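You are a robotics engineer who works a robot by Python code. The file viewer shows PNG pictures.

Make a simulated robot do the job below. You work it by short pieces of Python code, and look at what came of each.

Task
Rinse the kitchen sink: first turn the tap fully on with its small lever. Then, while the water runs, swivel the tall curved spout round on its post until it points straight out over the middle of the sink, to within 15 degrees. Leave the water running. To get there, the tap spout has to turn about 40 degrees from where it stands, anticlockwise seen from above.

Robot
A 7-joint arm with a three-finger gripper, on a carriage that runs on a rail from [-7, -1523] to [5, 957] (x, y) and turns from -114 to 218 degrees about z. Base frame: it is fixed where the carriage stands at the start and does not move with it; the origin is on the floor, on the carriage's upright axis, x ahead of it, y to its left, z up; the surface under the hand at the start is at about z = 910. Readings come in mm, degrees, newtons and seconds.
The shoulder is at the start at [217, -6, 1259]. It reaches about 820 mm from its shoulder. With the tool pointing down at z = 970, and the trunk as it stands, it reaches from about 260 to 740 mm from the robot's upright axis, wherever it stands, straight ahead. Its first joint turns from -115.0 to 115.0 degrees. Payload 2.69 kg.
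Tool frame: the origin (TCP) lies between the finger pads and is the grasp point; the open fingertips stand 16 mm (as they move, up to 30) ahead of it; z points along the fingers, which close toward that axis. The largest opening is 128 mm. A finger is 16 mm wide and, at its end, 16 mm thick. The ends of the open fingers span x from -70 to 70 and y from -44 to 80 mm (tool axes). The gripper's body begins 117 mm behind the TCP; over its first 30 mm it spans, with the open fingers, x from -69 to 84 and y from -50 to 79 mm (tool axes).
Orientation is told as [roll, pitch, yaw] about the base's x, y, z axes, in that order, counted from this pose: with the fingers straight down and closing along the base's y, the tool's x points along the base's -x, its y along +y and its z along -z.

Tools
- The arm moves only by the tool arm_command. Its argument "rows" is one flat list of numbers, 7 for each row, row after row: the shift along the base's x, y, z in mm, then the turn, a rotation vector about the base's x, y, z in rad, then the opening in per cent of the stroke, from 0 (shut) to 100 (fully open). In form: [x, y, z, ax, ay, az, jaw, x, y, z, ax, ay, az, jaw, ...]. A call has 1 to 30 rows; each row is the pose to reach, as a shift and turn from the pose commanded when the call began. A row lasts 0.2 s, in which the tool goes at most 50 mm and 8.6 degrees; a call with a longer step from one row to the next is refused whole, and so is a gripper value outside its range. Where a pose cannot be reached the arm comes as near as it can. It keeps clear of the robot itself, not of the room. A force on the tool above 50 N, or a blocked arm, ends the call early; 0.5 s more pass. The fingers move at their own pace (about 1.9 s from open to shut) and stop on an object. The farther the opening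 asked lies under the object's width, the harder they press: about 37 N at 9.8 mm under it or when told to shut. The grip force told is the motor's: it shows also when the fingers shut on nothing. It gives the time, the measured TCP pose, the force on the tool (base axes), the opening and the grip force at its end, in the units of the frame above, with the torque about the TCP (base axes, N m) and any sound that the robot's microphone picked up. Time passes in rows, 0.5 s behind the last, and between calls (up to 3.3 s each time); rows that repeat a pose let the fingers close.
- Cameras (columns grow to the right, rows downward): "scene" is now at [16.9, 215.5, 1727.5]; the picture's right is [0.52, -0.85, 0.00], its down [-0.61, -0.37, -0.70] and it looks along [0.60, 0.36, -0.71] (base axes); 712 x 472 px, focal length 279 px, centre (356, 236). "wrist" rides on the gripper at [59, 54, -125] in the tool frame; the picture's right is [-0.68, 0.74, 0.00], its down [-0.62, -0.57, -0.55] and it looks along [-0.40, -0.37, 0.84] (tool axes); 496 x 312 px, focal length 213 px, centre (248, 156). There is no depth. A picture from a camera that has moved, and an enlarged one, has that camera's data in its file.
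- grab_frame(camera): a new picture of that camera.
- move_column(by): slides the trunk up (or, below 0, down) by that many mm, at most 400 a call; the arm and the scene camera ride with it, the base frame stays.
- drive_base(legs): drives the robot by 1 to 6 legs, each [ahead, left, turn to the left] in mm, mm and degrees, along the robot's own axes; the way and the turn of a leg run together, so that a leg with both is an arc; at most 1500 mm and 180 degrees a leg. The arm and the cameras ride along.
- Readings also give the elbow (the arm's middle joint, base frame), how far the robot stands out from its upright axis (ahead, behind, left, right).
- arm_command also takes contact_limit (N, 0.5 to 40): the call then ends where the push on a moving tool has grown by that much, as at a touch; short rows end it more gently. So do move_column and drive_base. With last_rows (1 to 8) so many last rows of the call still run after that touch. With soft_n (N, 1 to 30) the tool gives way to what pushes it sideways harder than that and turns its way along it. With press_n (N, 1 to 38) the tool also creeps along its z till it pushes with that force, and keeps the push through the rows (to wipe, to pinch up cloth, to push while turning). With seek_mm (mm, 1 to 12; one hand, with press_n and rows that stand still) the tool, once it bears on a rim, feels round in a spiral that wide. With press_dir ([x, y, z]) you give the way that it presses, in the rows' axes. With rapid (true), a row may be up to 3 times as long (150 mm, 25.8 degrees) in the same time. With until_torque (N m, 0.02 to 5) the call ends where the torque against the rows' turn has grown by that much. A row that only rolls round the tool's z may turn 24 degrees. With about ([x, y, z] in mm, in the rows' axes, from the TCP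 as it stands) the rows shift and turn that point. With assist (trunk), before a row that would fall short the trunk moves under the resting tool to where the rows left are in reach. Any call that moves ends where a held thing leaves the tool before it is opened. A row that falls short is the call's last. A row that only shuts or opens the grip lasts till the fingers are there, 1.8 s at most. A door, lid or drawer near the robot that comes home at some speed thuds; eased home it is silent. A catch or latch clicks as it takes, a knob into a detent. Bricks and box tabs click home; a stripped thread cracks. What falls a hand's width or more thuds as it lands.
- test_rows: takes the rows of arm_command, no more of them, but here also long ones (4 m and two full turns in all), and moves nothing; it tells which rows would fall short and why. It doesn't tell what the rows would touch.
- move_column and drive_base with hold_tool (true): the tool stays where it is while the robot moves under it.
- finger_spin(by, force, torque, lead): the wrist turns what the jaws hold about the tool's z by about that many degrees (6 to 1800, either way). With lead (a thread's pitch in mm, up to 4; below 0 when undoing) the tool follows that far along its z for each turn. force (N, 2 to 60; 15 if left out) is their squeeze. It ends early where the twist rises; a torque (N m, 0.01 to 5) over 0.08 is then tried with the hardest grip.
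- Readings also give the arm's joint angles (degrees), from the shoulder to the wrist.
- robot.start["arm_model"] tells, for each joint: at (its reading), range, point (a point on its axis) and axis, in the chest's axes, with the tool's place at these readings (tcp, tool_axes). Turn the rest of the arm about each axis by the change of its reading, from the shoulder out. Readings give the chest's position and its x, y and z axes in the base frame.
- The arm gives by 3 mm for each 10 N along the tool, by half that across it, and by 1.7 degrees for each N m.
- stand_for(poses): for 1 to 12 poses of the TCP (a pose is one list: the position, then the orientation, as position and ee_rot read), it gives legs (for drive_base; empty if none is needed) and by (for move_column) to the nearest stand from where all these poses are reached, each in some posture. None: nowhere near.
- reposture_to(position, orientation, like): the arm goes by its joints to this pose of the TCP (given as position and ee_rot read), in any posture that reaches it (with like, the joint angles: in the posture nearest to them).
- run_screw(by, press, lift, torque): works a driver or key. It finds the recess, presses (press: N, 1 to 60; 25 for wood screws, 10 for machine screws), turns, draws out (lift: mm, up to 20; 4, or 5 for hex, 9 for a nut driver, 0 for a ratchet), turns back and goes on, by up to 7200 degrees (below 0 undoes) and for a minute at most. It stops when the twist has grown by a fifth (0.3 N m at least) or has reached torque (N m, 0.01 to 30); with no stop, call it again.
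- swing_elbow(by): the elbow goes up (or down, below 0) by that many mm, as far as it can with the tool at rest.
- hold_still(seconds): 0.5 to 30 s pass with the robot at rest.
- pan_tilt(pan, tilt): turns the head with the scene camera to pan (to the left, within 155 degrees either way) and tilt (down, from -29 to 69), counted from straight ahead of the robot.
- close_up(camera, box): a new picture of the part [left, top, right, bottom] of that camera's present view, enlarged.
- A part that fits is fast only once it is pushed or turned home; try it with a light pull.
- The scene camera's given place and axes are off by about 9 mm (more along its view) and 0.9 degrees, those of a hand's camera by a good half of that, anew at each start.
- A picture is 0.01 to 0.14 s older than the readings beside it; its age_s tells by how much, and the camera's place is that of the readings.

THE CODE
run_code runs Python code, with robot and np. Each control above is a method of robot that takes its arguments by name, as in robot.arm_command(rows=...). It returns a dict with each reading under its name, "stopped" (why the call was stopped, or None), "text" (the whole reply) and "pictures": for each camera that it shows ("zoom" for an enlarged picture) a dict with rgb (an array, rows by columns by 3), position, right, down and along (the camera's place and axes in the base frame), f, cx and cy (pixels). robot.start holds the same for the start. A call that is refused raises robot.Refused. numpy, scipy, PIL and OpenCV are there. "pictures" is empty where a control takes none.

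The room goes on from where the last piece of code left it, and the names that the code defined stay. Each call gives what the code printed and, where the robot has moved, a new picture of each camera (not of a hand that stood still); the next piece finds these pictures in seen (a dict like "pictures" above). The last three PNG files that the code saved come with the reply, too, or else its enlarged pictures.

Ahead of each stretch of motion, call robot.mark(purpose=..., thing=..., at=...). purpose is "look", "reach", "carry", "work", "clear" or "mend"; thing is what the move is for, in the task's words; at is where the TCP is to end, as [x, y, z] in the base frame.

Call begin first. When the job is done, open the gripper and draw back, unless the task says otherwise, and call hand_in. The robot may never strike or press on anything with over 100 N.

Request:
begin()

```text
The code runs in /workdir/runs/start0.
time: 0.0
position: [471.4, 49.2, 1359.8]
ee_rot: [0.0, 0.0, 0.0]
force: [-0.2, 0.6, 0.5]
wrist_torque: [0.0, 0.01, 0.01]
finger_gap: 128.3
gripper_force: 0.0
joint angles: [2.2, -14.4, 0.2, 80.1, -43.2, 124.0, -31.0]
elbow: [251.8, 3.8, 1565.8]
trunk travel left (down, up): [-896.0, 94.0]
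robot x, y, heading: [-0.5, -2.0, 0.2]
stands out: [551.0, 219.0, 1167.0, 1734.0]
chest position: [-0.3, 0.8, 1278.6]
chest axes: [[1.0, 0.0, 0.0], [0.0, 1.0, 0.0], [0.0, 0.0, 1.0]]
head pan, tilt: [31.3, 45.4]
at 0 s; pictures: scene, wrist
```

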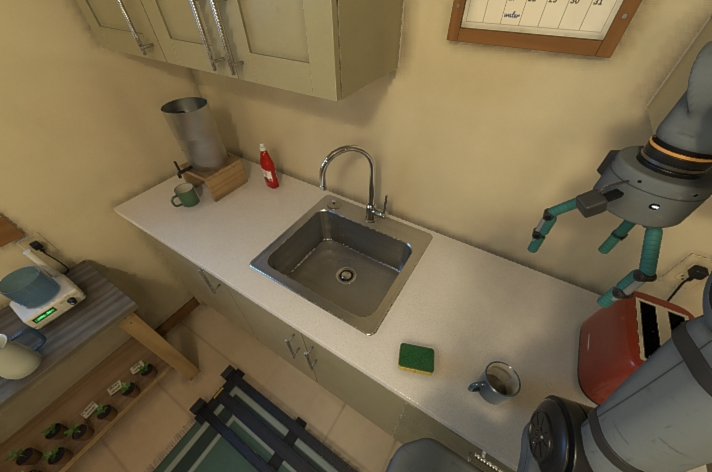

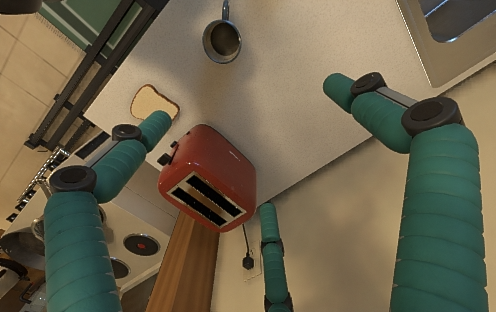

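```python
print(robot.start.keys())
print(robot.start['arm_model'])
s0=robot.start['pictures']['scene']
print({k:v for k,v in s0.items() if k!='rgb'})
z1=robot.close_up(camera='scene',box=[300,135,420,235])
z2=robot.close_up(camera='scene',box=[240,130,450,345])
z3=robot.close_up(camera='scene',box=[350,185,402,230])
for z in (z1,z2,z3):
    print({k:(v if k!='rgb' else v.shape) for k,v in z['pictures']['zoom'].items()})
```

```text
dict_keys(['stopped', 'text', 'time', 'position', 'ee_rot', 'force', 'wrist_torque', 'finger_gap', 'gripper_force', 'joint angles', 'elbow', 'trunk travel left (down, up)', 'robot x, y, heading', 'stands out', 'chest position', 'chest axes', 'head pan, tilt', 'pictures', 'arm_model'])
{'at': [2.2, -14.44, 0.22, 80.06, -43.21, 123.95, -30.97], 'range': [[-112.0, 112.0], [-135.0, 135.0], [-18.0, 155.0], [2.0, 147.0], [-164.0, 164.0], [-164.0, 164.0], [-172.0, 172.0]], 'point': [[60.0, 0.0, -100.0], [216.9, -6.0, -20.0], [216.9, -6.0, 0.0], [252.3, 1.6, 287.1], [318.3, 16.0, 334.3], [471.0, 49.1, 361.1], [471.0, 49.1, 291.1]], 'axis': [[0.0, 0.0, -1.0], [0.0, 0.0, -1.0], [-0.2119, 0.9773, 0.0], [-0.2119, 0.9773, 0.0], [0.9632, 0.2089, 0.1689], [0.4459, 0.7425, -0.4998], [0.0003, 0.0003, -1.0]], 'slides': [False, False, False, False, False, False, False], 'tcp': [471.1, 49.1, 81.1], 'tool_axes': [[-1.0, 0.0003, -0.0003], [0.0003, 1.0, 0.0003], [0.0003, 0.0003, -1.0]]}
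{'position': array([  16.9,  215.5, 1727.5]), 'right': array([ 0.5195, -0.8545,  0.    ]), 'down': array([-0.6081, -0.3697, -0.7025]), 'along': array([ 0.6003,  0.3649, -0.7117]), 'f': 279.3, 'cx': 356.0, 'cy': 236.0, 'age_s': 0.045}
{'position': array([  16.9,  215.5, 1727.5]), 'right': array([ 0.5195, -0.8545,  0.    ]), 'down': array([-0.6081, -0.3697, -0.7025]), 'along': array([ 0.6003,  0.3649, -0.7117]), 'f': 1318.3, 'cx': 337.1, 'cy': 476.7, 'age_s': 0.045, 'rgb': (472, 712, 3)}
{'position': array([  16.9,  215.5, 1727.5]), 'right': array([ 0.5195, -0.8545,  0.    ]), 'down': array([-0.6081, -0.3697, -0.7025]), 'along': array([ 0.6003,  0.3649, -0.7117]), 'f': 613.2, 'cx': 380.1, 'cy': 232.7, 'age_s': 0.045, 'rgb': (472, 712, 3)}
{'position': array([  16.9,  215.5, 1727.5]), 'right': array([ 0.5195, -0.8545,  0.    ]), 'down': array([-0.6081, -0.3697, -0.7025]), 'along': array([ 0.6003,  0.3649, -0.7117]), 'f': 2929.5, 'cx': 146.2, 'cy': 534.9, 'age_s': 0.045, 'rgb': (472, 712, 3)}
at 0 s; pictures: 002_zoom.png, 003_zoom.png, 004_zoom.png
```

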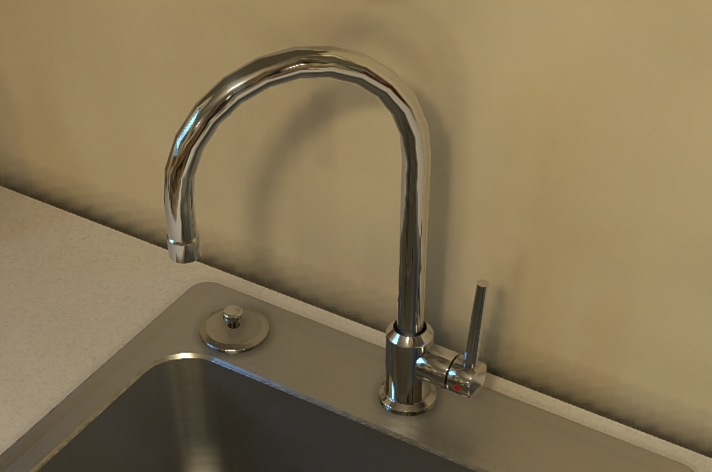

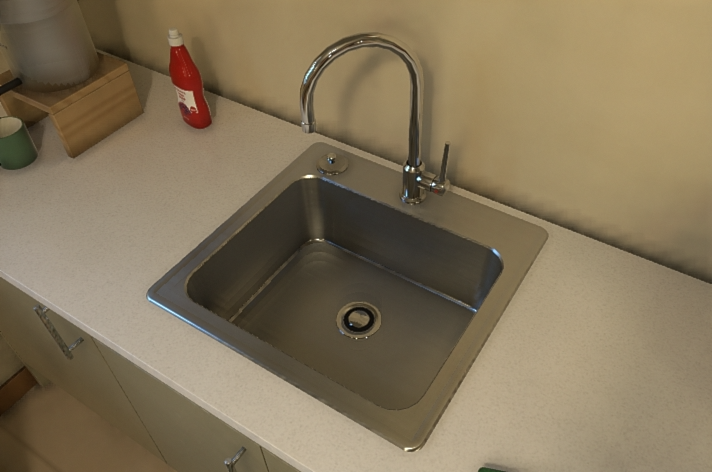

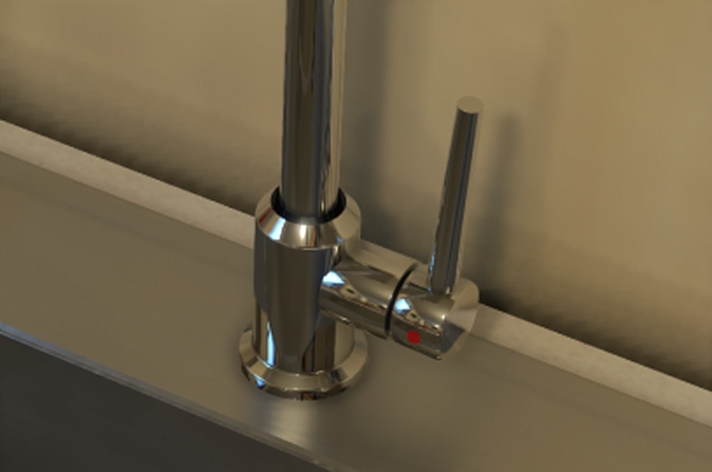

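```python
Z1,Z2,Z3=[z['pictures']['zoom'] for z in (z1,z2,z3)]
def ray(p,u,v):
    d=p['along']+p['right']*(u-p['cx'])/p['f']+p['down']*(v-p['cy'])/p['f']
    return np.array(p['position'],float),d/np.linalg.norm(d)
def onplane(p,u,v,ax,val):
    o,d=ray(p,u,v); return o+d*(val-o[ax])/d[ax]
def proj(p,X):
    X=np.array(X,float)-p['position']; z=X@p['along']
    return np.array([p['cx']+p['f']*(X@p['right'])/z,p['cy']+p['f']*(X@p['down'])/z])
np.set_printoptions(precision=1,suppress=True)
for n,(u,v) in dict(FL=(146,297),FR=(412,453),BR=(551,231),BL=(318,141),base=(413,198),cfl=(0,275),cfr=(305,470),wl=(100,52),wr=(711,284)).items():
    print(n,onplane(Z2,u,v,2,912))
b=onplane(Z3,304,360,2,914);print('base',b)
for n,(u,v) in dict(levtop=(470,104),levbot=(441,288),end=(460,320),red=(413,338),top=(308,205)).items():
    print(n,onplane(Z3,u,v,0,b[0]))
print(onplane(Z1,415,150,0,b[0]))
print(robot.start['text'])
```

```text
FL [368.1 892.9 912. ]
FR [362.7 374.2 912. ]
BR [874.9 362.3 912. ]
BL [875.4 896.7 912. ]
base [821.  628.1 912. ]
cfl [ 270.4 1147.8  912. ]
cfr [266.8 486.2 912. ]
wl [ 893.  1611.9  912. ]
wr [895.2  80.9 912. ]
base [824.1 629.6 914. ]
levtop [ 824.1  566.4 1070.2]
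levbot [824.1 571.1 979.2]
end [824.1 561.7 966.8]
red [824.1 581.2 948.4]
top [824.1 631.4 995.4]
[ 824.1  634.8 1172.3]
time: 0.0
position: [471.4, 49.2, 1359.8]
ee_rot: [0.0, 0.0, 0.0]
force: [-0.2, 0.6, 0.5]
wrist_torque: [0.0, 0.01, 0.01]
finger_gap: 128.3
gripper_force: 0.0
joint angles: [2.2, -14.4, 0.2, 80.1, -43.2, 124.0, -31.0]
elbow: [251.8, 3.8, 1565.8]
trunk travel left (down, up): [-896.0, 94.0]
robot x, y, heading: [-0.5, -2.0, 0.2]
stands out: [551.0, 219.0, 1167.0, 1734.0]
chest position: [-0.3, 0.8, 1278.6]
chest axes: [[1.0, 0.0, 0.0], [0.0, 1.0, 0.0], [0.0, 0.0, 1.0]]
head pan, tilt: [31.3, 45.4]
at 0 s; pictures: none, as the robot has not moved
```

```python
cb=onplane(s0,397,70,0,895);print('cab back bottom',cb)
print('cab front bottom',onplane(s0,337,100,2,cb[2]),onplane(s0,100,46,2,cb[2]))
# spout tip for assumed heading 140 deg
def onvplane(p,u,v,P,ang):
    n=np.array([-np.sin(np.radians(ang)),np.cos(np.radians(ang)),0]);o,d=ray(p,u,v)
    return o+d*((P-o)@n)/(d@n)
for a in (135,140,145):
    print(a,onvplane(Z1,184,256,b,a),onvplane(Z1,320,60,b,a),onvplane(Z1,179,190,b,a))
print(robot.stand_for(poses=[[824,568,1050,0,-70,0],[824,520,1040,25,-70,0],[686,746,1170,0,-70,0],[644,630,1170,0,-70,20]]))
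z=robot.close_up(camera='scene',box=[366,192,396,222])
```

```text
cab back bottom [ 895.   604.  1478.6]
cab front bottom [ 596.6  621.5 1478.6] [ 589.3 1705.2 1478.6]
135 [ 688.1  765.6 1106.2] [ 767.5  686.3 1259.8] [ 689.   764.8 1167.1]
140 [ 674.9  754.8 1118.4] [ 761.3  682.4 1263.7] [ 675.8  754.  1178. ]
145 [ 661.3  743.7 1131. ] [ 754.7  678.2 1267.8] [ 662.3  742.9 1189.3]
{'stopped': None, 'text': 'legs: [[1.8, 369.7, 0.0]]\nby: 0.0', 'legs': [[1.8, 369.7, 0.0]], 'by': 0.0, 'pictures': {}}
at 0 s; pictures: scene, wrist, 006_zoom.png
```

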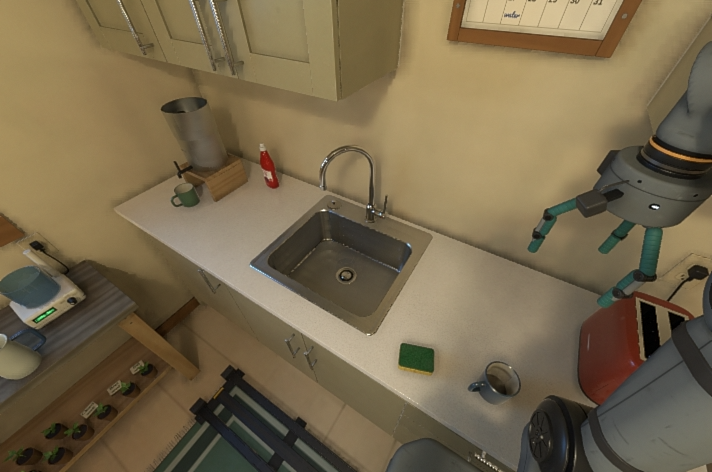

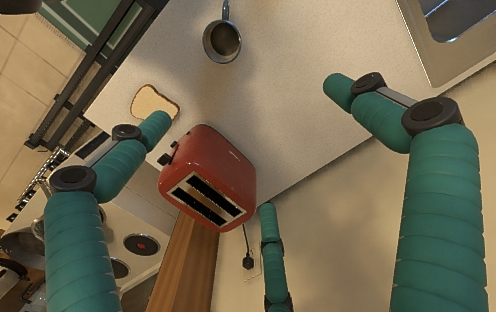

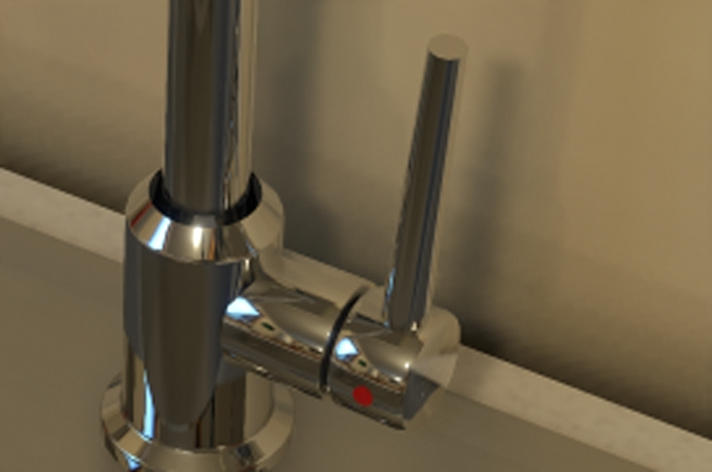

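```python
robot.mark(purpose='reach',thing='small tap lever',at=[473,449,1360])
r=robot.drive_base(legs=[[2,400,0]]);print(r['text'])
s1=robot.grab_frame(camera='scene')['pictures']['scene']
print({k:v for k,v in s1.items() if k!='rgb'})
def zoom_at(cam,X,hw,hh=None):
    p=robot.grab_frame(camera=cam)['pictures'][cam]
    u,v=proj(p,X);hh=hh or hw*2/3
    H,W=p['rgb'].shape[:2]
    return robot.close_up(camera=cam,box=[int(max(0,u-hw)),int(max(0,v-hh)),int(min(W,u+hw)),int(min(H,v+hh))])['pictures']['zoom']
A1=zoom_at('scene',[780,660,1080],90)
A2=zoom_at('scene',[824,590,990],40)
```

```text
time: 2.6
position: [472.4, 446.9, 1359.0]
ee_rot: [0.0, 0.0, 0.1]
force: [0.8, -0.3, 0.0]
wrist_torque: [0.06, 0.0, 0.01]
finger_gap: 128.3
gripper_force: 0.0
joint angles: [2.2, -14.4, 0.2, 80.1, -43.2, 124.0, -31.0]
elbow: [255.1, 400.5, 1565.1]
trunk travel left (down, up): [-896.0, 94.0]
robot x, y, heading: [1.9, 400.2, 0.1]
stands out: [551.0, 218.0, 769.0, 2132.0]
chest position: [2.2, 396.5, 1279.1]
chest axes: [[1.0, 0.0014, -0.0001], [-0.0014, 1.0, 0.0009], [0.0001, -0.0009, 1.0]]
head pan, tilt: [31.3, 45.4]
{'position': array([  18.2,  612.3, 1727.7]), 'right': array([ 0.5, -0.9, -0. ]), 'down': array([-0.6, -0.4, -0.7]), 'along': array([ 0.6,  0.4, -0.7]), 'f': 279.3, 'cx': 356.0, 'cy': 236.0, 'age_s': 0.041}
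at 3 s; pictures: scene, wrist, 011_zoom.png, 013_zoom.png
```

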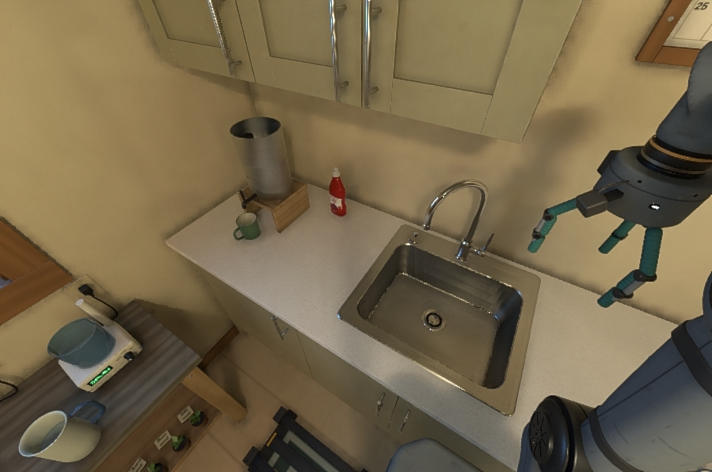

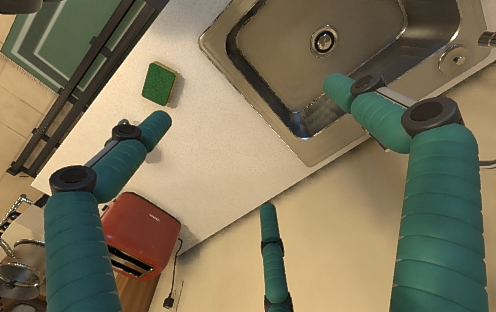

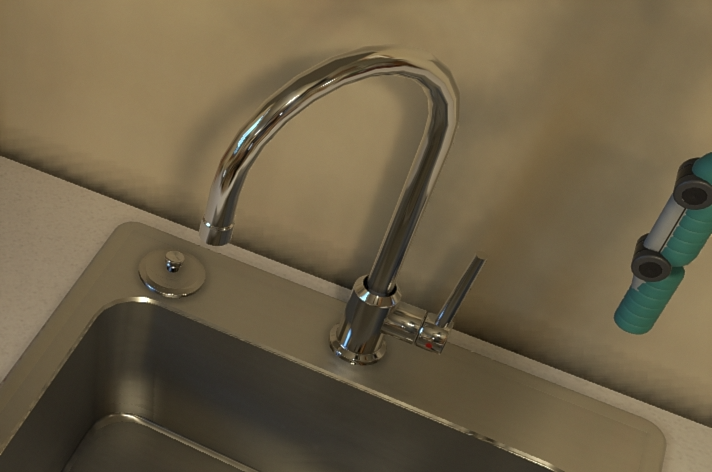

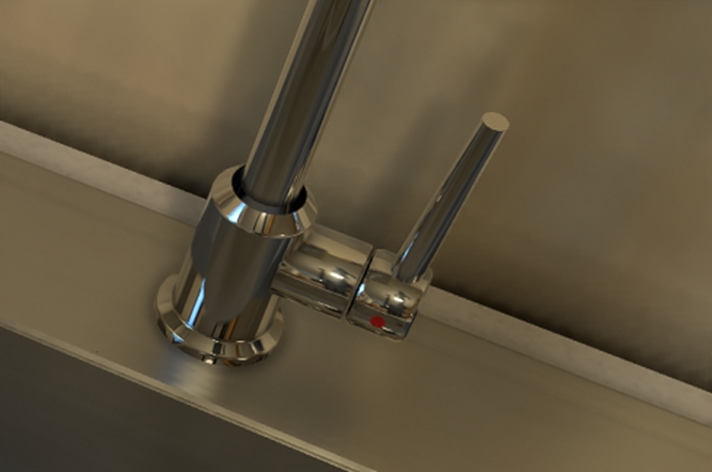

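```python
from scipy.spatial.transform import Rotation as Rot, Slerp
def tri(*obs):
    A=np.zeros((3,3));B=np.zeros(3);rs=[ray(*o) for o in obs]
    for o,d in rs:
        M=np.eye(3)-np.outer(d,d);A+=M;B+=M@o
    X=np.linalg.solve(A,B)
    return X,[round(float(np.linalg.norm(np.cross(X-o,d))),1) for o,d in rs]
print('levtop',tri((Z3,470,104),(A2,495,121)))
print('levbot',tri((Z3,441,287),(A2,404,275)))
print('red',tri((Z3,413,338),(A2,377,322)))
print('collar',tri((Z3,308,205),(A2,269,188)))
print('tip',tri((Z1,183,243),(A1,216,225)))
print('knob',tri((Z1,233,311),(A1,175,256)))
print('drain',tri((s0,345,275),(s1,433,320)))
R0=np.diag([-1.,1,-1])
def Rof(e): return Rot.from_euler('xyz',e,degrees=True)
cur=dict(p=np.array(r['position']),R=Rof(r['ee_rot']))
def rows_for(poses):
    out=[]
    for p,R,j in poses:
        out+=list(np.array(p)-cur['p'])+list((R*cur['R'].inv()).as_rotvec())+[j]
    return [float(x) for x in out]
def line(p0,Ra,p1,Rb,n,j,ctrl=None):
    S=Slerp([0,1],Rot.concatenate([Ra,Rb]));o=[]
    p0=np.array(p0,float);p1=np.array(p1,float)
    c=(p0+p1)/2 if ctrl is None else np.array(ctrl,float)
    for i in range(1,n+1):
        t=i/n;t=0.5*t+0.5*(3*t*t-2*t**3)
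        o.append(((1-t)**2*p0+2*t*(1-t)*c+t*t*p1,S(min(t,1)),j))
    return o
for e in ([0,-70,0],[0,-70,15],[0,-80,10],[0,-60,10]):
    Rg=Rof(e);zt=Rg.apply([0,0,-1]);g=np.array([820,568,1050])
    P=line(cur['p'],cur['R'],g-90*zt,Rg,14,40)+line(g-90*zt,Rg,g,Rg,4,40)
    print(e,robot.test_rows(rows=rows_for(P))['text'])
```

```text
levtop (array([ 820.8,  564.9, 1073.3]), [0.2, 0.2])
levbot (array([821.4, 570. , 982.1]), [0.1, 0.1])
red (array([804.5, 572.2, 967.8]), [0.3, 0.3])
collar (array([822.8, 630.3, 998. ]), [1.0, 1.0])
tip (array([ 678.5,  757.2, 1128. ]), [0.5, 0.5])
knob (array([822. , 821.7, 938.6]), [0.4, 0.4])
drain (array([611.9, 633.2, 752. ]), [1.0, 1.0])
[0, -70, 0] every row is in reach
[0, -70, 15] every row is in reach
[0, -80, 10] every row is in reach
[0, -60, 10] every row is in reach
at 3 s; pictures: scene, wrist
```

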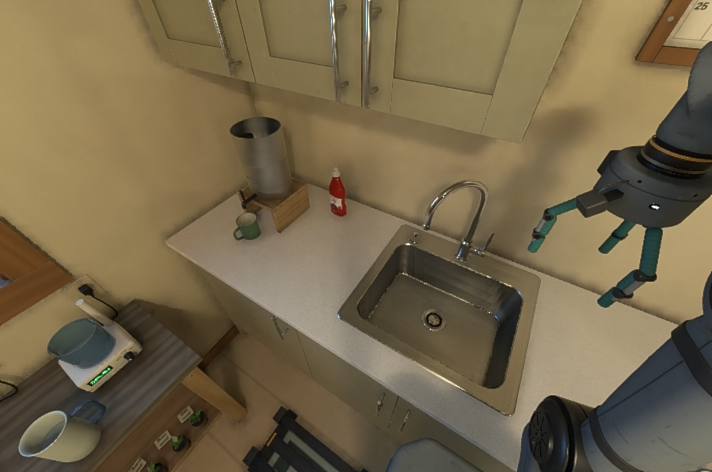

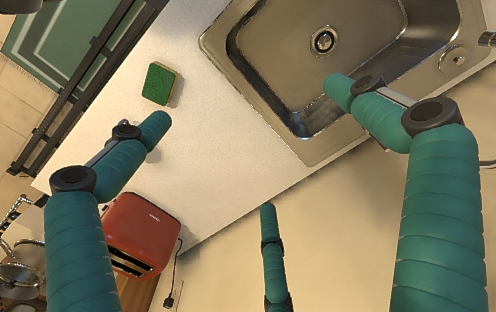

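```python
def go(P,**k):
    r=robot.arm_command(rows=rows_for(P),**k)
    if r['stopped'] is None and not ('soft_n' in k or 'press_n' in k):
        cur['p']=np.array(P[-1][0],float);cur['R']=P[-1][1]
    else:
        cur['p']=np.array(r['position']);cur['R']=Rof(r['ee_rot'])
    print(r['text']);return r
Rg=Rof([0,-75,8]);zt=Rg.apply([0,0,-1]);g=np.array([819,564,1046.])
pre=g-85*zt
robot.mark(purpose='reach',thing='small tap lever',at=[float(x) for x in pre])
P=line(cur['p'],cur['R'],pre,Rg,14,40,ctrl=[600,520,1160])
print(robot.test_rows(rows=rows_for(P))['text'])
r=go(P)
W1=zoom_at('wrist',[821,580,1020],110)
B1=zoom_at('scene',[790,590,1030],60)
```

```text
every row is in reach
time: 6.5
position: [738.3, 554.1, 1069.8]
ee_rot: [0.4, -75.3, 7.6]
force: [0.1, 0.5, 0.8]
wrist_torque: [-0.01, 0.0, 0.0]
finger_gap: 51.1
gripper_force: 0.1
joint angles: [-64.6, 68.8, 65.2, 107.0, 10.2, -79.9, 24.5]
elbow: [402.0, 521.8, 1366.3]
joints allow a turn about the tool's z of: [140.0, -200.0]
trunk travel left (down, up): [-896.0, 94.0]
robot x, y, heading: [-1.6, 399.0, 0.1]
stands out: [777.0, 218.0, 768.0, 2133.0]
chest position: [0.9, 398.0, 1278.2]
chest axes: [[1.0, 0.0015, 0.0002], [-0.0015, 1.0, 0.0001], [-0.0002, -0.0001, 1.0]]
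head pan, tilt: [31.3, 45.4]
at 6 s; pictures: scene, wrist, 023_zoom.png, 025_zoom.png
```

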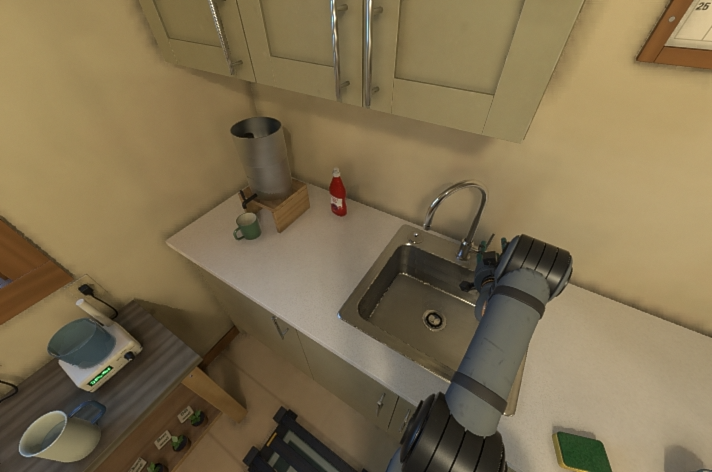

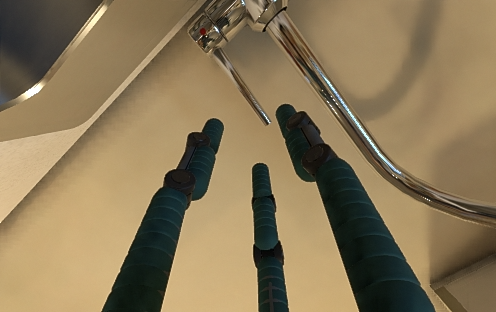

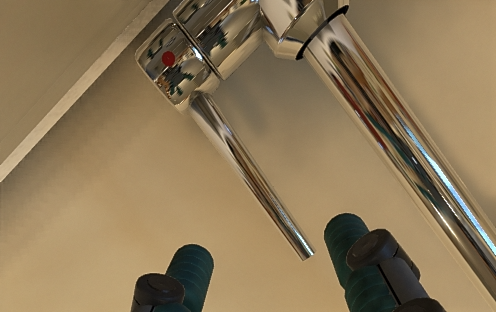

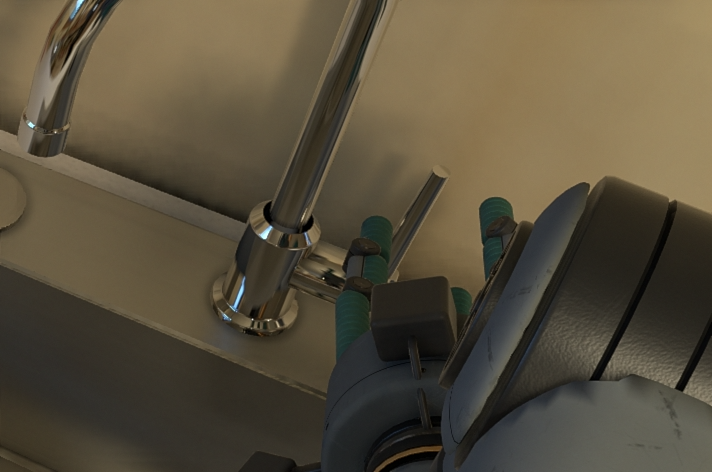

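```python
print('levtop',tri((Z3,470,104),(A2,495,121),(W1,309,256)),tri((B1,441,171),(W1,309,256)))
print('red',tri((Z3,413,338),(A2,377,322),(W1,168,59)))
for X in ([820.8,564.9,1073.3],[821.4,570,982.1],[804.5,572.2,967.8]): print(proj(W1,X))
print(onplane(W1,309,256,0,821),onplane(W1,198,98,0,821),onplane(W1,168,59,0,804.5))
# finger tips
for a,bb in (((W1,343,228),(B1,377,226)),((W1,194,258),(B1,459,297))):
    X,e=tri(a,bb);Rm=Rof(r['ee_rot']).as_matrix()@R0
    print(X,e,Rm.T@(X-np.array(r['position'])))
W2=zoom_at('wrist',[821,585,975],45)
```

```text
levtop (array([ 821.5,  567.4, 1073.4]), [2.4, 2.6, 4.8]) (array([ 820.2,  568.6, 1074.3]), [3.7, 3.7])
red (array([805.5, 575.3, 968.3]), [3.1, 3.2, 6.2])
[296.2 263.8]
[177.8 106.9]
[147.8  68.6]
[ 821.   572.2 1074.5] [821.  579.6 985.8] [804.5 581.1 971.1]
[ 764.9  588.6 1067.6] [3.8, 3.8] [-5.8 30.5 30.7]
[ 769.2  536.4 1038.5] [5.2, 5.2] [ 23.1 -21.8  35.1]
at 6 s; pictures: 028_zoom.png
```

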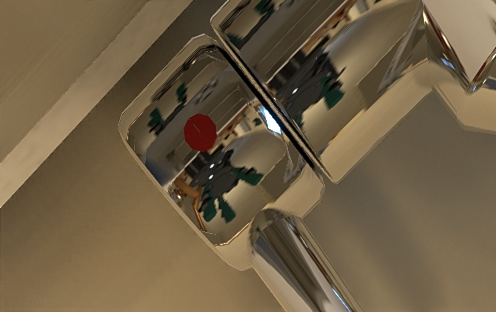

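```python
from scipy.optimize import least_squares
w=robot.grab_frame(camera='wrist')['pictures']['wrist']
Rm=Rof(r['ee_rot']).as_matrix()@R0;pt=np.array(r['position'])
def tips(rad,z): return [pt+Rm@np.array([rad*np.cos(a),rad*np.sin(a),z]) for a in np.radians([90,-30,210])]
for T in tips(33.5,22): print(T,proj(B1,T),proj(W1,T),proj(w,T))
def adj(p,c):
    M=np.array([p['right'],p['down'],p['along']]).T
    M2=M@Rot.from_rotvec(np.radians(c[3:])).as_matrix()
    q=dict(p);q['position']=p['position']+M@c[:3];q['right'],q['down'],q['along']=M2.T;return q
def res(x):
    cs,cw=x[:6],x[6:12];L,Rd,Lb=x[12:15],x[15:18],x[18:21];T=tips(x[21],x[22])
    e=[]
    for p,X,uv in [(Z3,L,(470,104)),(A2,L,(495,121)),(B1,L,(441,171)),(Z3,Rd,(413,338)),(A2,Rd,(377,322)),(Z3,Lb,(441,287)),(A2,Lb,(404,275)),(B1,T[0],(377,230)),(B1,T[1],(459,301)),(B1,T[2],(496,212))]:
        e+=list((proj(adj(p,cs),X)-uv)/p['f']/0.0015)
    for p,X,uv in [(W1,L,(309,256)),(W1,Rd,(168,59)),(W1,Lb,(198,98)),(W1,T[0],(344,232)),(W1,T[1],(193,262)),(w,T[2],(260,170))]:
        e+=list((proj(adj(p,cw),X)-uv)/p['f']/0.006)
    e+=list(cs[:3]/6)+list(cs[3:]/0.6)+list(cw[:3]/3.5)+list(cw[3:]/0.35)+[(x[21]-33.5)/2,(x[22]-22)/4]
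    return np.array(e)
x0=np.r_[np.zeros(12),821,566,1073,805,573,968,821,570,982,33.5,22]
sol=least_squares(res,x0);x=sol.x;print(x[:6],x[6:12],x[12:],sol.cost)
cs,cw=x[:6],x[6:12]
print(np.sqrt(np.diag(np.linalg.inv(sol.jac.T@sol.jac)))[12:])
```

```text
[ 754.7  590.2 1064.3] [360.4 238.4] [335.  227.8] [280.7 110.6]
[ 754.4  539.5 1036.1] [437.8 308.8] [174.2 261.3] [205.5 126.3]
[ 769.   541.5 1092.3] [477.3 220.8] [281.3 356.4] [255.6 170.8]
[-1.4  1.3  0.7 -0.  -0.4  0.1] [-4.3 -1.5 -4.3  0.1 -0.1 -0.1] [ 816.4  572.1 1069.4  797.2  579.9  966.8  814.3  578.   980.9   33.4
   25.9] 4.765825664637087
[3.3 1.  1.4 4.9 1.1 2.9 4.6 1.2 2.5 0.6 2.8]
at 6 s; pictures: none, as the robot has not moved
```

```python
g=np.array([811,559,1049.])
robot.mark(purpose='reach',thing='small tap lever',at=[float(x) for x in g])
r=go(line(cur['p'],cur['R'],g,Rg,5,40))
W3=zoom_at('wrist',[817,574,1030],110)
B2=zoom_at('scene',[810,580,1030],45)
```

```text
time: 7.9
position: [810.6, 560.1, 1050.0]
ee_rot: [0.2, -75.2, 7.6]
force: [-0.2, -0.4, 0.1]
wrist_torque: [-0.01, 0.0, -0.02]
finger_gap: 51.1
gripper_force: 0.0
joint angles: [-55.0, 55.7, 72.4, 89.2, 8.4, -66.9, 21.6]
elbow: [437.1, 527.0, 1330.0]
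joints allow a turn about the tool's z of: [150.0, -190.0]
trunk travel left (down, up): [-896.0, 94.0]
robot x, y, heading: [-1.6, 399.0, 0.1]
stands out: [850.0, 219.0, 768.0, 2133.0]
chest position: [1.0, 398.1, 1278.2]
chest axes: [[1.0, 0.0015, 0.0001], [-0.0015, 1.0, 0.0], [-0.0001, 0.0, 1.0]]
head pan, tilt: [31.3, 45.4]
at 8 s; pictures: scene, wrist, 032_zoom.png, 034_zoom.png
```

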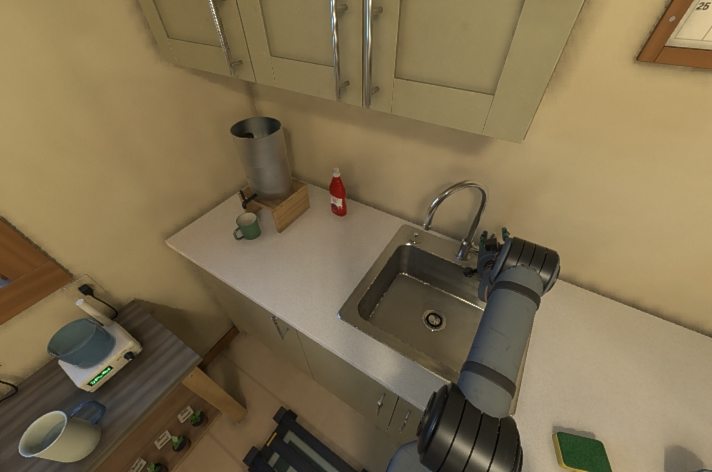

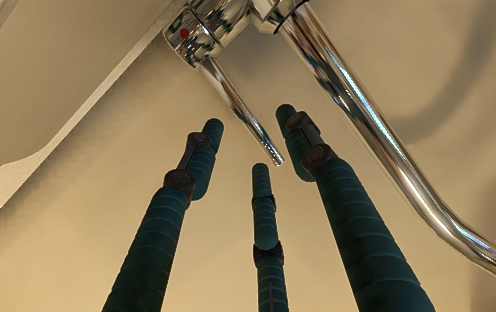

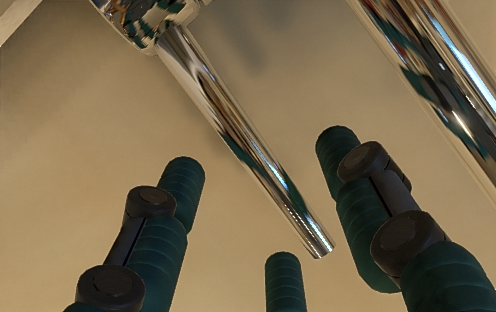

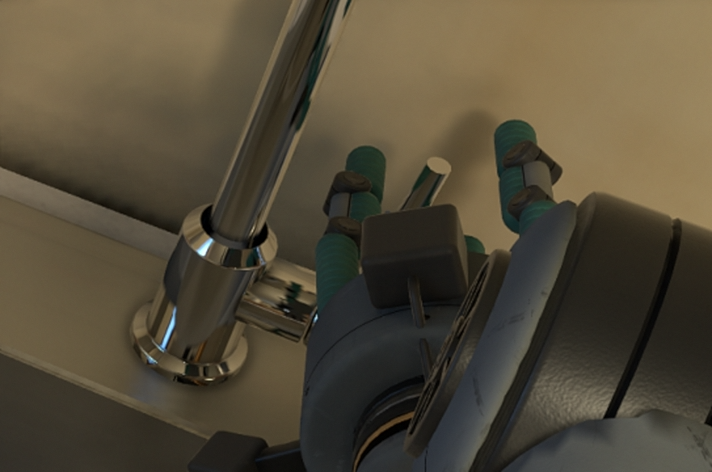

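```python
Lt,e=tri((adj(W1,cw),309,256),(adj(W3,cw),324,252),(adj(Z3,cs),470,104));print(Lt,e)
Rd0,e=tri((adj(W1,cw),168,59),(adj(seen['wrist'],cw),183.5,34),(adj(Z3,cs),413,338));print(Rd0,e)
piv=np.array([817,585,966.])
def arc(piv,axis,angs,j):
    return [(piv+Rot.from_rotvec(np.radians(a)*np.array(axis)).apply(cur['p']-piv),Rot.from_rotvec(np.radians(a)*np.array(axis))*cur['R'],j) for a in angs]
P=arc(piv,[1.,0,0],np.arange(2.5,40.1,2.5),40)
print(robot.test_rows(rows=rows_for(P))['text'])
robot.mark(purpose='work',thing='small tap lever',at=[float(x) for x in P[-1][0]])
r=go(P,contact_limit=10)
W4=zoom_at('wrist',[817,560,1010],120)
B3=zoom_at('scene',[760,660,1000],90)
```

```text
[ 817.2  571.5 1068.5] [0.8, 1.7, 1.7]
[797.8 579.9 966.1] [0.6, 0.5, 0.2]
every row is in reach
time: 9.9
position: [810.5, 551.7, 1042.7]
ee_rot: [48.7, -71.1, -37.8]
force: [0.2, 2.6, 0.4]
wrist_torque: [0.01, -0.04, 0.02]
finger_gap: 52.0
gripper_force: 1.7
joint angles: [-51.8, 56.4, 75.6, 87.9, 1.3, -73.0, 40.2]
elbow: [444.8, 500.8, 1314.0]
joints allow a turn about the tool's z of: [130.0, -210.0]
trunk travel left (down, up): [-896.0, 94.0]
robot x, y, heading: [-1.6, 398.9, 0.1]
stands out: [851.0, 219.0, 768.0, 2133.0]
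chest position: [1.4, 398.4, 1279.4]
chest axes: [[1.0, 0.0011, 0.0002], [-0.0011, 1.0, -0.0006], [-0.0002, 0.0006, 1.0]]
head pan, tilt: [31.3, 45.4]
stopped in row 8: the force on the tool changed by as much as was asked; the commanded pose now lies on the row's line, as far along as the tool got
at 10 s; pictures: scene, wrist, 039_zoom.png, 041_zoom.png
```

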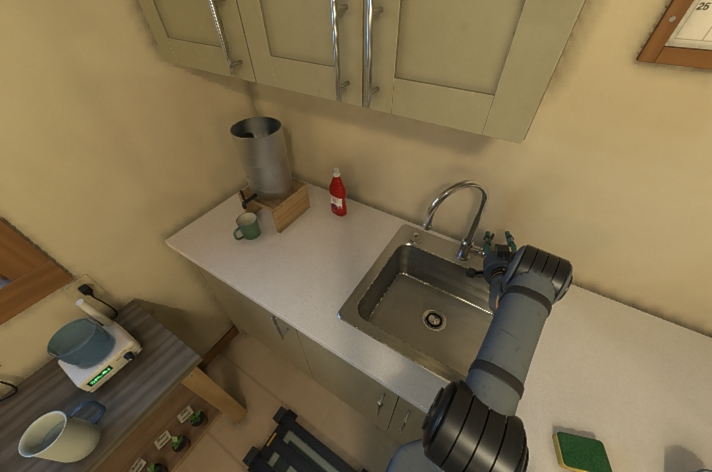

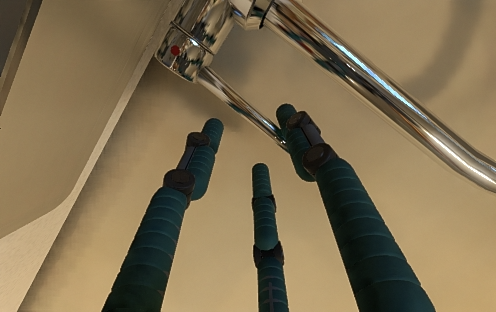

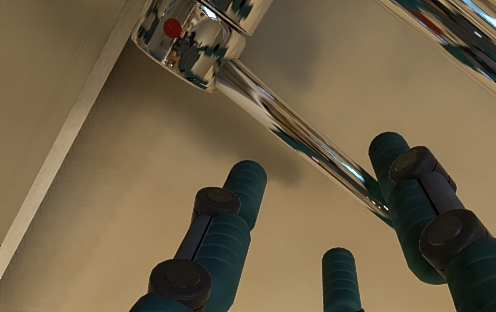

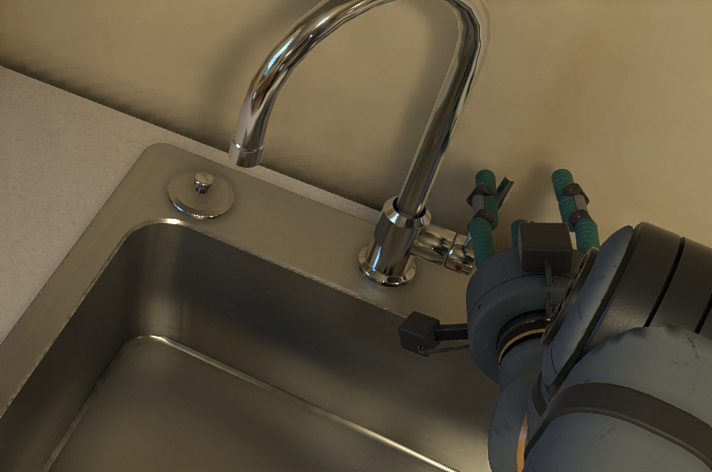

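```python
print(np.degrees((Rof(r['ee_rot'])*Rg.inv()).as_rotvec()))
print(proj(adj(B3,cs),Lt),proj(adj(W4,cw),Lt),proj(adj(W4,cw),Rd0),proj(adj(W4,cw),[815,578,981]))
for p in P[:9]: print(p[0])
B4=zoom_at('scene',[817,580,1030],30)
print(proj(adj(B4,cs),Lt),proj(adj(B2,cs),Lt))
W5=zoom_at('wrist',[817,585,975],60)
```

```text
[14.3 -0.1  1. ]
[512.2 177.4] [407.9 230.2] [165.8  32.3] [220.2  73.5]
[ 811.   555.4 1047.8]
[ 811.   551.9 1046.4]
[ 811.   548.4 1044.9]
[ 811.   545.  1043.2]
[ 811.   541.7 1041.4]
[ 811.   538.4 1039.4]
[ 811.   535.2 1037.3]
[ 811.   532.2 1035.1]
[ 811.   529.2 1032.7]
[470.7 142.9] [440.1 166.2]
at 10 s; pictures: 044_zoom.png, 046_zoom.png
```

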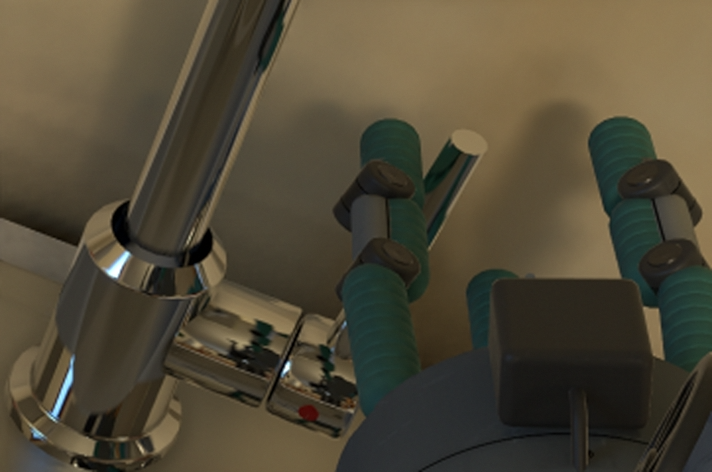

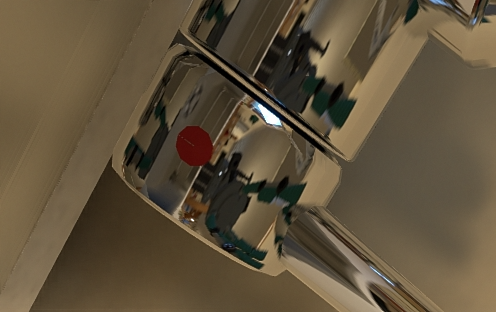

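```python
col,_=tri((adj(Z3,cs),308,205),(adj(A2,cs),269,188));print('collar',col)
tip0,_=tri((adj(Z1,cs),183,243),(adj(A1,cs),216,225));print('tip',tip0)
print('lever',tri((adj(Z3,cs),470,104),(adj(A2,cs),495,121)))
print('wall',onplane(adj(Z2,cs),711,284,2,910),onplane(adj(A2,cs),711,393,2,910))
post=np.array([817,637.5])
def tool2R(M): return Rot.from_matrix(M@R0)
d=np.array([0.40,0.83,-0.39]);d/=np.linalg.norm(d)
pv=np.array([816.5,578,966.])
def rod(th):
    u=np.array([-np.sin(np.radians(th)),-0.062,np.cos(np.radians(th))]);return u/np.linalg.norm(u)
def levpose(th,rr=76,oy=5,oz=3):
    u=rod(th);xt=-(u-(u@d)*d);xt/=np.linalg.norm(xt);yt=np.cross(d,xt)
    return pv+rr*u-oy*yt-oz*d,tool2R(np.array([xt,yt,d]).T)
def segd(a,b,c,e):
    t=np.linspace(0,1,60)[:,None];A=a+(b-a)*t;t=np.linspace(0,1,120)[:,None];B=np.array(c)+(np.array(e)-np.array(c))*t
    return np.sqrt(((A[:,None]-B[None])**2).sum(-1)).min()
def clear(p,R,j,th):
    M=R.as_matrix()@R0;rad=j*1.283/2+8;o=[];q=[]
    for a in np.radians([90,-30,210]):
        A=p+M@np.array([rad*np.cos(a),rad*np.sin(a),-30]);B=p+M@np.array([rad*np.cos(a),rad*np.sin(a),25])
        o.append(segd(A,B,pv,pv+100*rod(th))-13.5)
        q.append(min(segd(A,B,[*post,910],[*post,1170])-22,segd(A,B,[*post,910],[*post,980])-33,segd(A,B,[817,575,966],[817,637,966])-28))
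    return np.array(o),np.array(q),p+M@np.array([70,64,-125])
pA,RA=levpose(0)
S=Slerp([0,1],Rot.concatenate([cur['R'],RA]))
M0=cur['R'].as_matrix()@R0
c0=pv+82*rod(0);off0=M0.T@(c0-cur['p']);print(off0,np.degrees((RA*cur['R'].inv()).magnitude()))
P1=[];N=12
for i in range(1,N+1):
    t=i/N;ts=0.5*t+0.5*(3*t*t-2*t**3);R=S(ts);M=R.as_matrix()@R0
    j=40 if t<0.6 else 40-(t-0.6)/0.4*19
    k=min(1,t*4);oy=(j*1.283/2+8)/4
    off=off0*(1-k)+np.array([0,oy,3])*k
    p=pv+(82-6*ts)*rod(0)-M@off
    P1.append((p,R,j));print(p,j,*clear(p,R,j,0))
P2=[(*levpose(th),21) for th in range(5,91,5)]
for th,(p,R,j) in zip(range(5,91,5),P2): print(th,p,*clear(p,R,j,th))
print(robot.test_rows(rows=rows_for(P1+P2))['text'])
```

```text
collar [817.  638.2 995.4]
tip [ 672.1  763.3 1127.3]
lever (array([ 815.7,  572.5, 1070.1]), [0.1, 0.1])
wall [887.4  90.1 910. ] [888.3 446.8 910. ]
[-2.2 20.6  9.1] 57.77959043590348
[ 812.8  555.6 1043.9] 40 [ 3.6 14.  24.4] [23.2 21.8 78.6] [ 663.4  596.7 1019.4]
[ 815.   559.8 1044.9] 40 [ 7.5 10.8 20.3] [18.2 21.5 73.7] [ 663.1  590.3 1019.9]
[ 816.7  564.1 1045.7] 40 [11.5  7.6 16.3] [12.6 21.2 67.6] [ 662.9  581.8 1020.3]
[ 817.5  564.2 1045.4] 40 [11.6  8.3 15.8] [10.9 21.2 64.7] [ 662.7  567.3 1019.8]
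[ 818.3  564.3 1045.1] 40 [11.6  9.  15.2] [ 9.7 21.1 61.3] [ 664.   551.8 1019.9]
[ 819.2  564.6 1044.7] 40 [11.7  9.7 14.7] [ 9.1 20.9 57.7] [ 666.9  535.9 1020.3]
[ 820.   564.9 1044.3] 40 [11.7 10.3 14.2] [ 9.3 20.7 53.8] [ 671.3  520.5 1021.3]
[ 820.4  565.7 1044. ] 36.833333333333336 [10.2  9.3 11.8] [10.9 21.4 48.5] [ 676.7  506.5 1022.7]
[ 820.6  566.5 1043.7] 32.875 [8.3 7.8 9.1] [12.8 22.3 43.3] [ 682.8  494.1 1024.3]
[ 820.6  567.3 1043.4] 28.916666666666664 [6.4 6.2 6.7] [14.6 23.2 38.6] [ 689.   483.6 1026. ]
[ 820.4  567.9 1043.1] 24.958333333333336 [4.5 4.4 4.6] [16.1 24.2 34.7] [ 694.7  475.3 1027.6]
[ 820.1  568.4 1042.9] 21.0 [2.6 2.6 2.6] [17.3 25.2 31.7] [ 699.1  469.5 1028.9]
5 [ 813.2  568.7 1043. ] [3.  2.2 2.2] [19.3 24.6 27. ] [ 696.9  465.2 1023.9]
10 [ 806.7  568.9 1042.6] [3.  2.2 2.2] [22.5 24.1 23.4] [ 695.8  460.5 1018.7]
15 [ 800.2  569.1 1041.6] [3.  2.2 2.2] [26.3 23.8 21. ] [ 695.5  455.7 1013.4]
20 [ 793.9  569.4 1040. ] [3.  2.2 2.2] [30.5 23.5 20.1] [ 696.1  450.9 1008.2]
25 [ 787.7  569.6 1037.9] [3.  2.2 2.2] [34.9 23.2 20.8] [ 697.5  446.  1003.1]
30 [ 781.7  569.9 1035.3] [3.  2.2 2.2] [37.6 23.1 23. ] [699.7 441.3 998.2]
35 [ 775.9  570.2 1032.1] [3.  2.2 2.2] [37.8 23.  26.4] [702.7 436.7 993.8]
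40 [ 770.4  570.5 1028.5] [3.  2.2 2.2] [37.9 22.9 30.7] [706.5 432.5 989.9]
45 [ 765.2  570.8 1024.3] [3.  2.2 2.2] [38.1 22.9 35.5] [710.7 428.6 986.5]
50 [ 760.4  571.1 1019.8] [3.  2.2 2.2] [38.3 22.9 40.5] [715.5 425.1 983.7]
55 [ 756.   571.4 1014.8] [3.  2.2 2.2] [38.7 22.9 45.6] [720.5 422.2 981.5]
60 [ 752.   571.7 1009.4] [3.  2.2 2.2] [39.1 22.9 47.5] [725.6 419.8 979.9]
65 [ 748.5  571.9 1003.7] [3.  2.2 2.2] [39.6 22.9 48.8] [730.8 418.1 978.6]
70 [745.6 572.2 997.7] [3.  2.2 2.2] [40.2 23.  50.5] [735.9 416.8 977.8]
75 [743.2 572.4 991.4] [3.  2.2 2.2] [40.8 23.1 52.3] [740.9 416.2 977.3]
80 [741.3 572.6 984.9] [3.  2.2 2.2] [41.5 23.3 54.4] [745.8 416.  976.9]
85 [740.  572.8 978.3] [3.  2.2 2.2] [42.3 23.5 56. ] [750.6 416.3 976.7]
90 [739.3 573.  971.7] [3.  2.2 2.2] [43.1 23.8 57. ] [755.2 417.  976.6]
every row is in reach
at 10 s; pictures: scene, wrist
```

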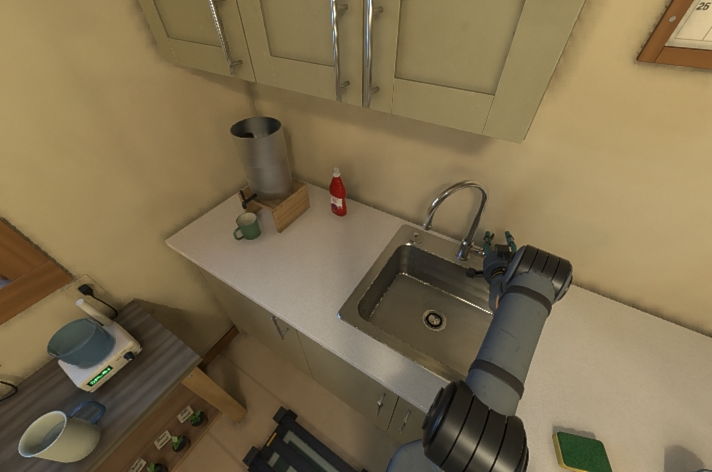

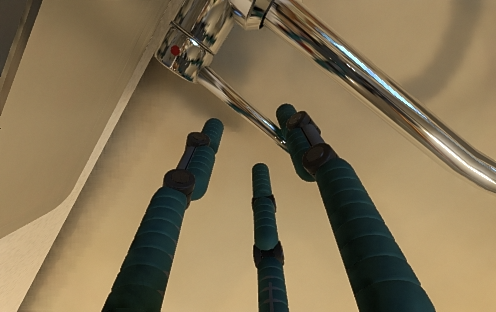

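```python
robot.mark(purpose='reach',thing='small tap lever',at=[float(x) for x in P1[-1][0]])
r=go(P1,contact_limit=8)
W6=zoom_at('wrist',[817,574,1030],110)
B5=zoom_at('scene',[810,580,1020],45)
print(np.degrees((Rof(r['ee_rot'])*RA.inv()).as_rotvec()))
```

```text
time: 12.8
position: [821.7, 566.3, 1043.4]
ee_rot: [3.6, -66.9, 60.2]
force: [0.8, -0.5, -0.4]
wrist_torque: [-0.01, -0.04, 0.02]
finger_gap: 27.0
gripper_force: 0.1
joint angles: [-3.6, 12.3, 85.5, 41.9, -78.7, -74.2, 80.6]
elbow: [502.5, 368.8, 1265.5]
joints allow a turn about the tool's z of: [90.0, -280.0]
trunk travel left (down, up): [-896.0, 94.0]
robot x, y, heading: [-1.6, 399.0, 0.1]
stands out: [855.0, 219.0, 768.0, 2133.0]
chest position: [2.8, 398.2, 1278.2]
chest axes: [[1.0, 0.0015, -0.0001], [-0.0015, 1.0, 0.0002], [0.0001, -0.0002, 1.0]]
head pan, tilt: [31.3, 45.4]
[-0.2 -0.1 -0.1]
at 13 s; pictures: scene, wrist, 051_zoom.png, 053_zoom.png
```

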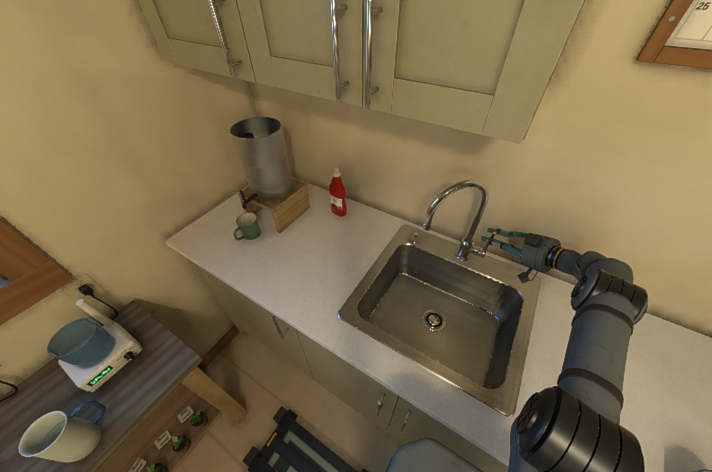

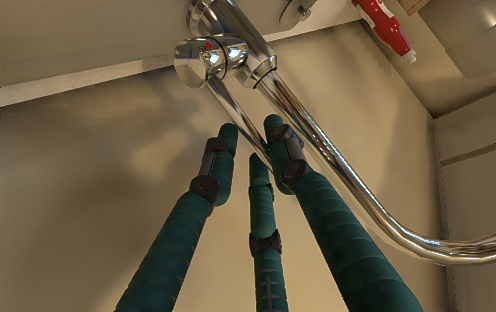

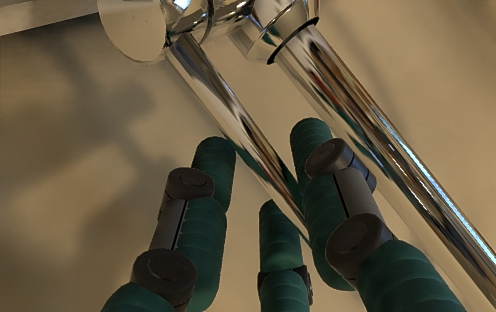

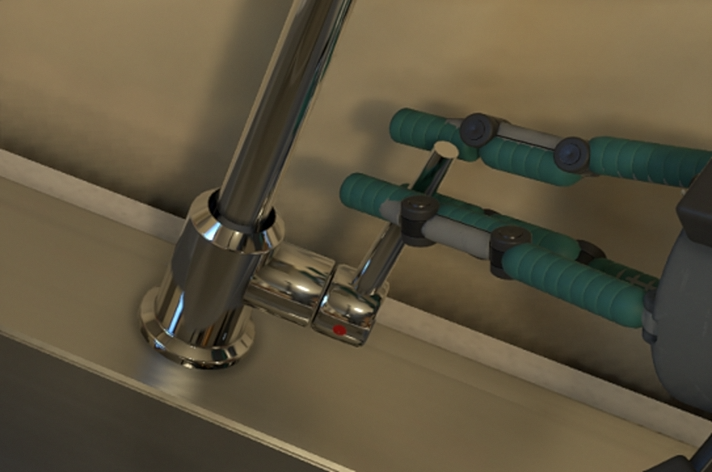

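```python
cur['p']=np.array(r['position'])
P2=[(*levpose(th),21) for th in range(3,91,3)]
robot.mark(purpose='work',thing='small tap lever',at=[float(x) for x in P2[-1][0]])
r=go(P2,contact_limit=10)
W7=zoom_at('wrist',[800,574,1000],130)
B6=zoom_at('scene',[760,640,1000],90)
```

```text
time: 16.7
position: [766.3, 571.9, 1026.4]
ee_rot: [-60.9, -37.2, 135.6]
force: [2.0, 0.8, 3.1]
wrist_torque: [-0.01, -0.02, -0.02]
finger_gap: 27.3
gripper_force: 1.2
joint angles: [-22.0, 37.0, 79.9, 60.7, -75.1, -77.7, 16.1]
elbow: [486.8, 386.3, 1295.8]
joints allow a turn about the tool's z of: [160.0, -220.0]
trunk travel left (down, up): [-894.0, 96.0]
robot x, y, heading: [-1.6, 399.0, 0.1]
stands out: [806.0, 219.0, 768.0, 2133.0]
chest position: [2.2, 398.3, 1276.6]
chest axes: [[1.0, 0.0016, 0.0001], [-0.0016, 1.0, -0.0002], [-0.0001, 0.0002, 1.0]]
head pan, tilt: [31.3, 45.4]
stopped in row 17: the force on the tool changed by as much as was asked; the commanded pose now lies on the row's line, as far along as the tool got
at 17 s; pictures: scene, wrist, 057_zoom.png, 059_zoom.png
```

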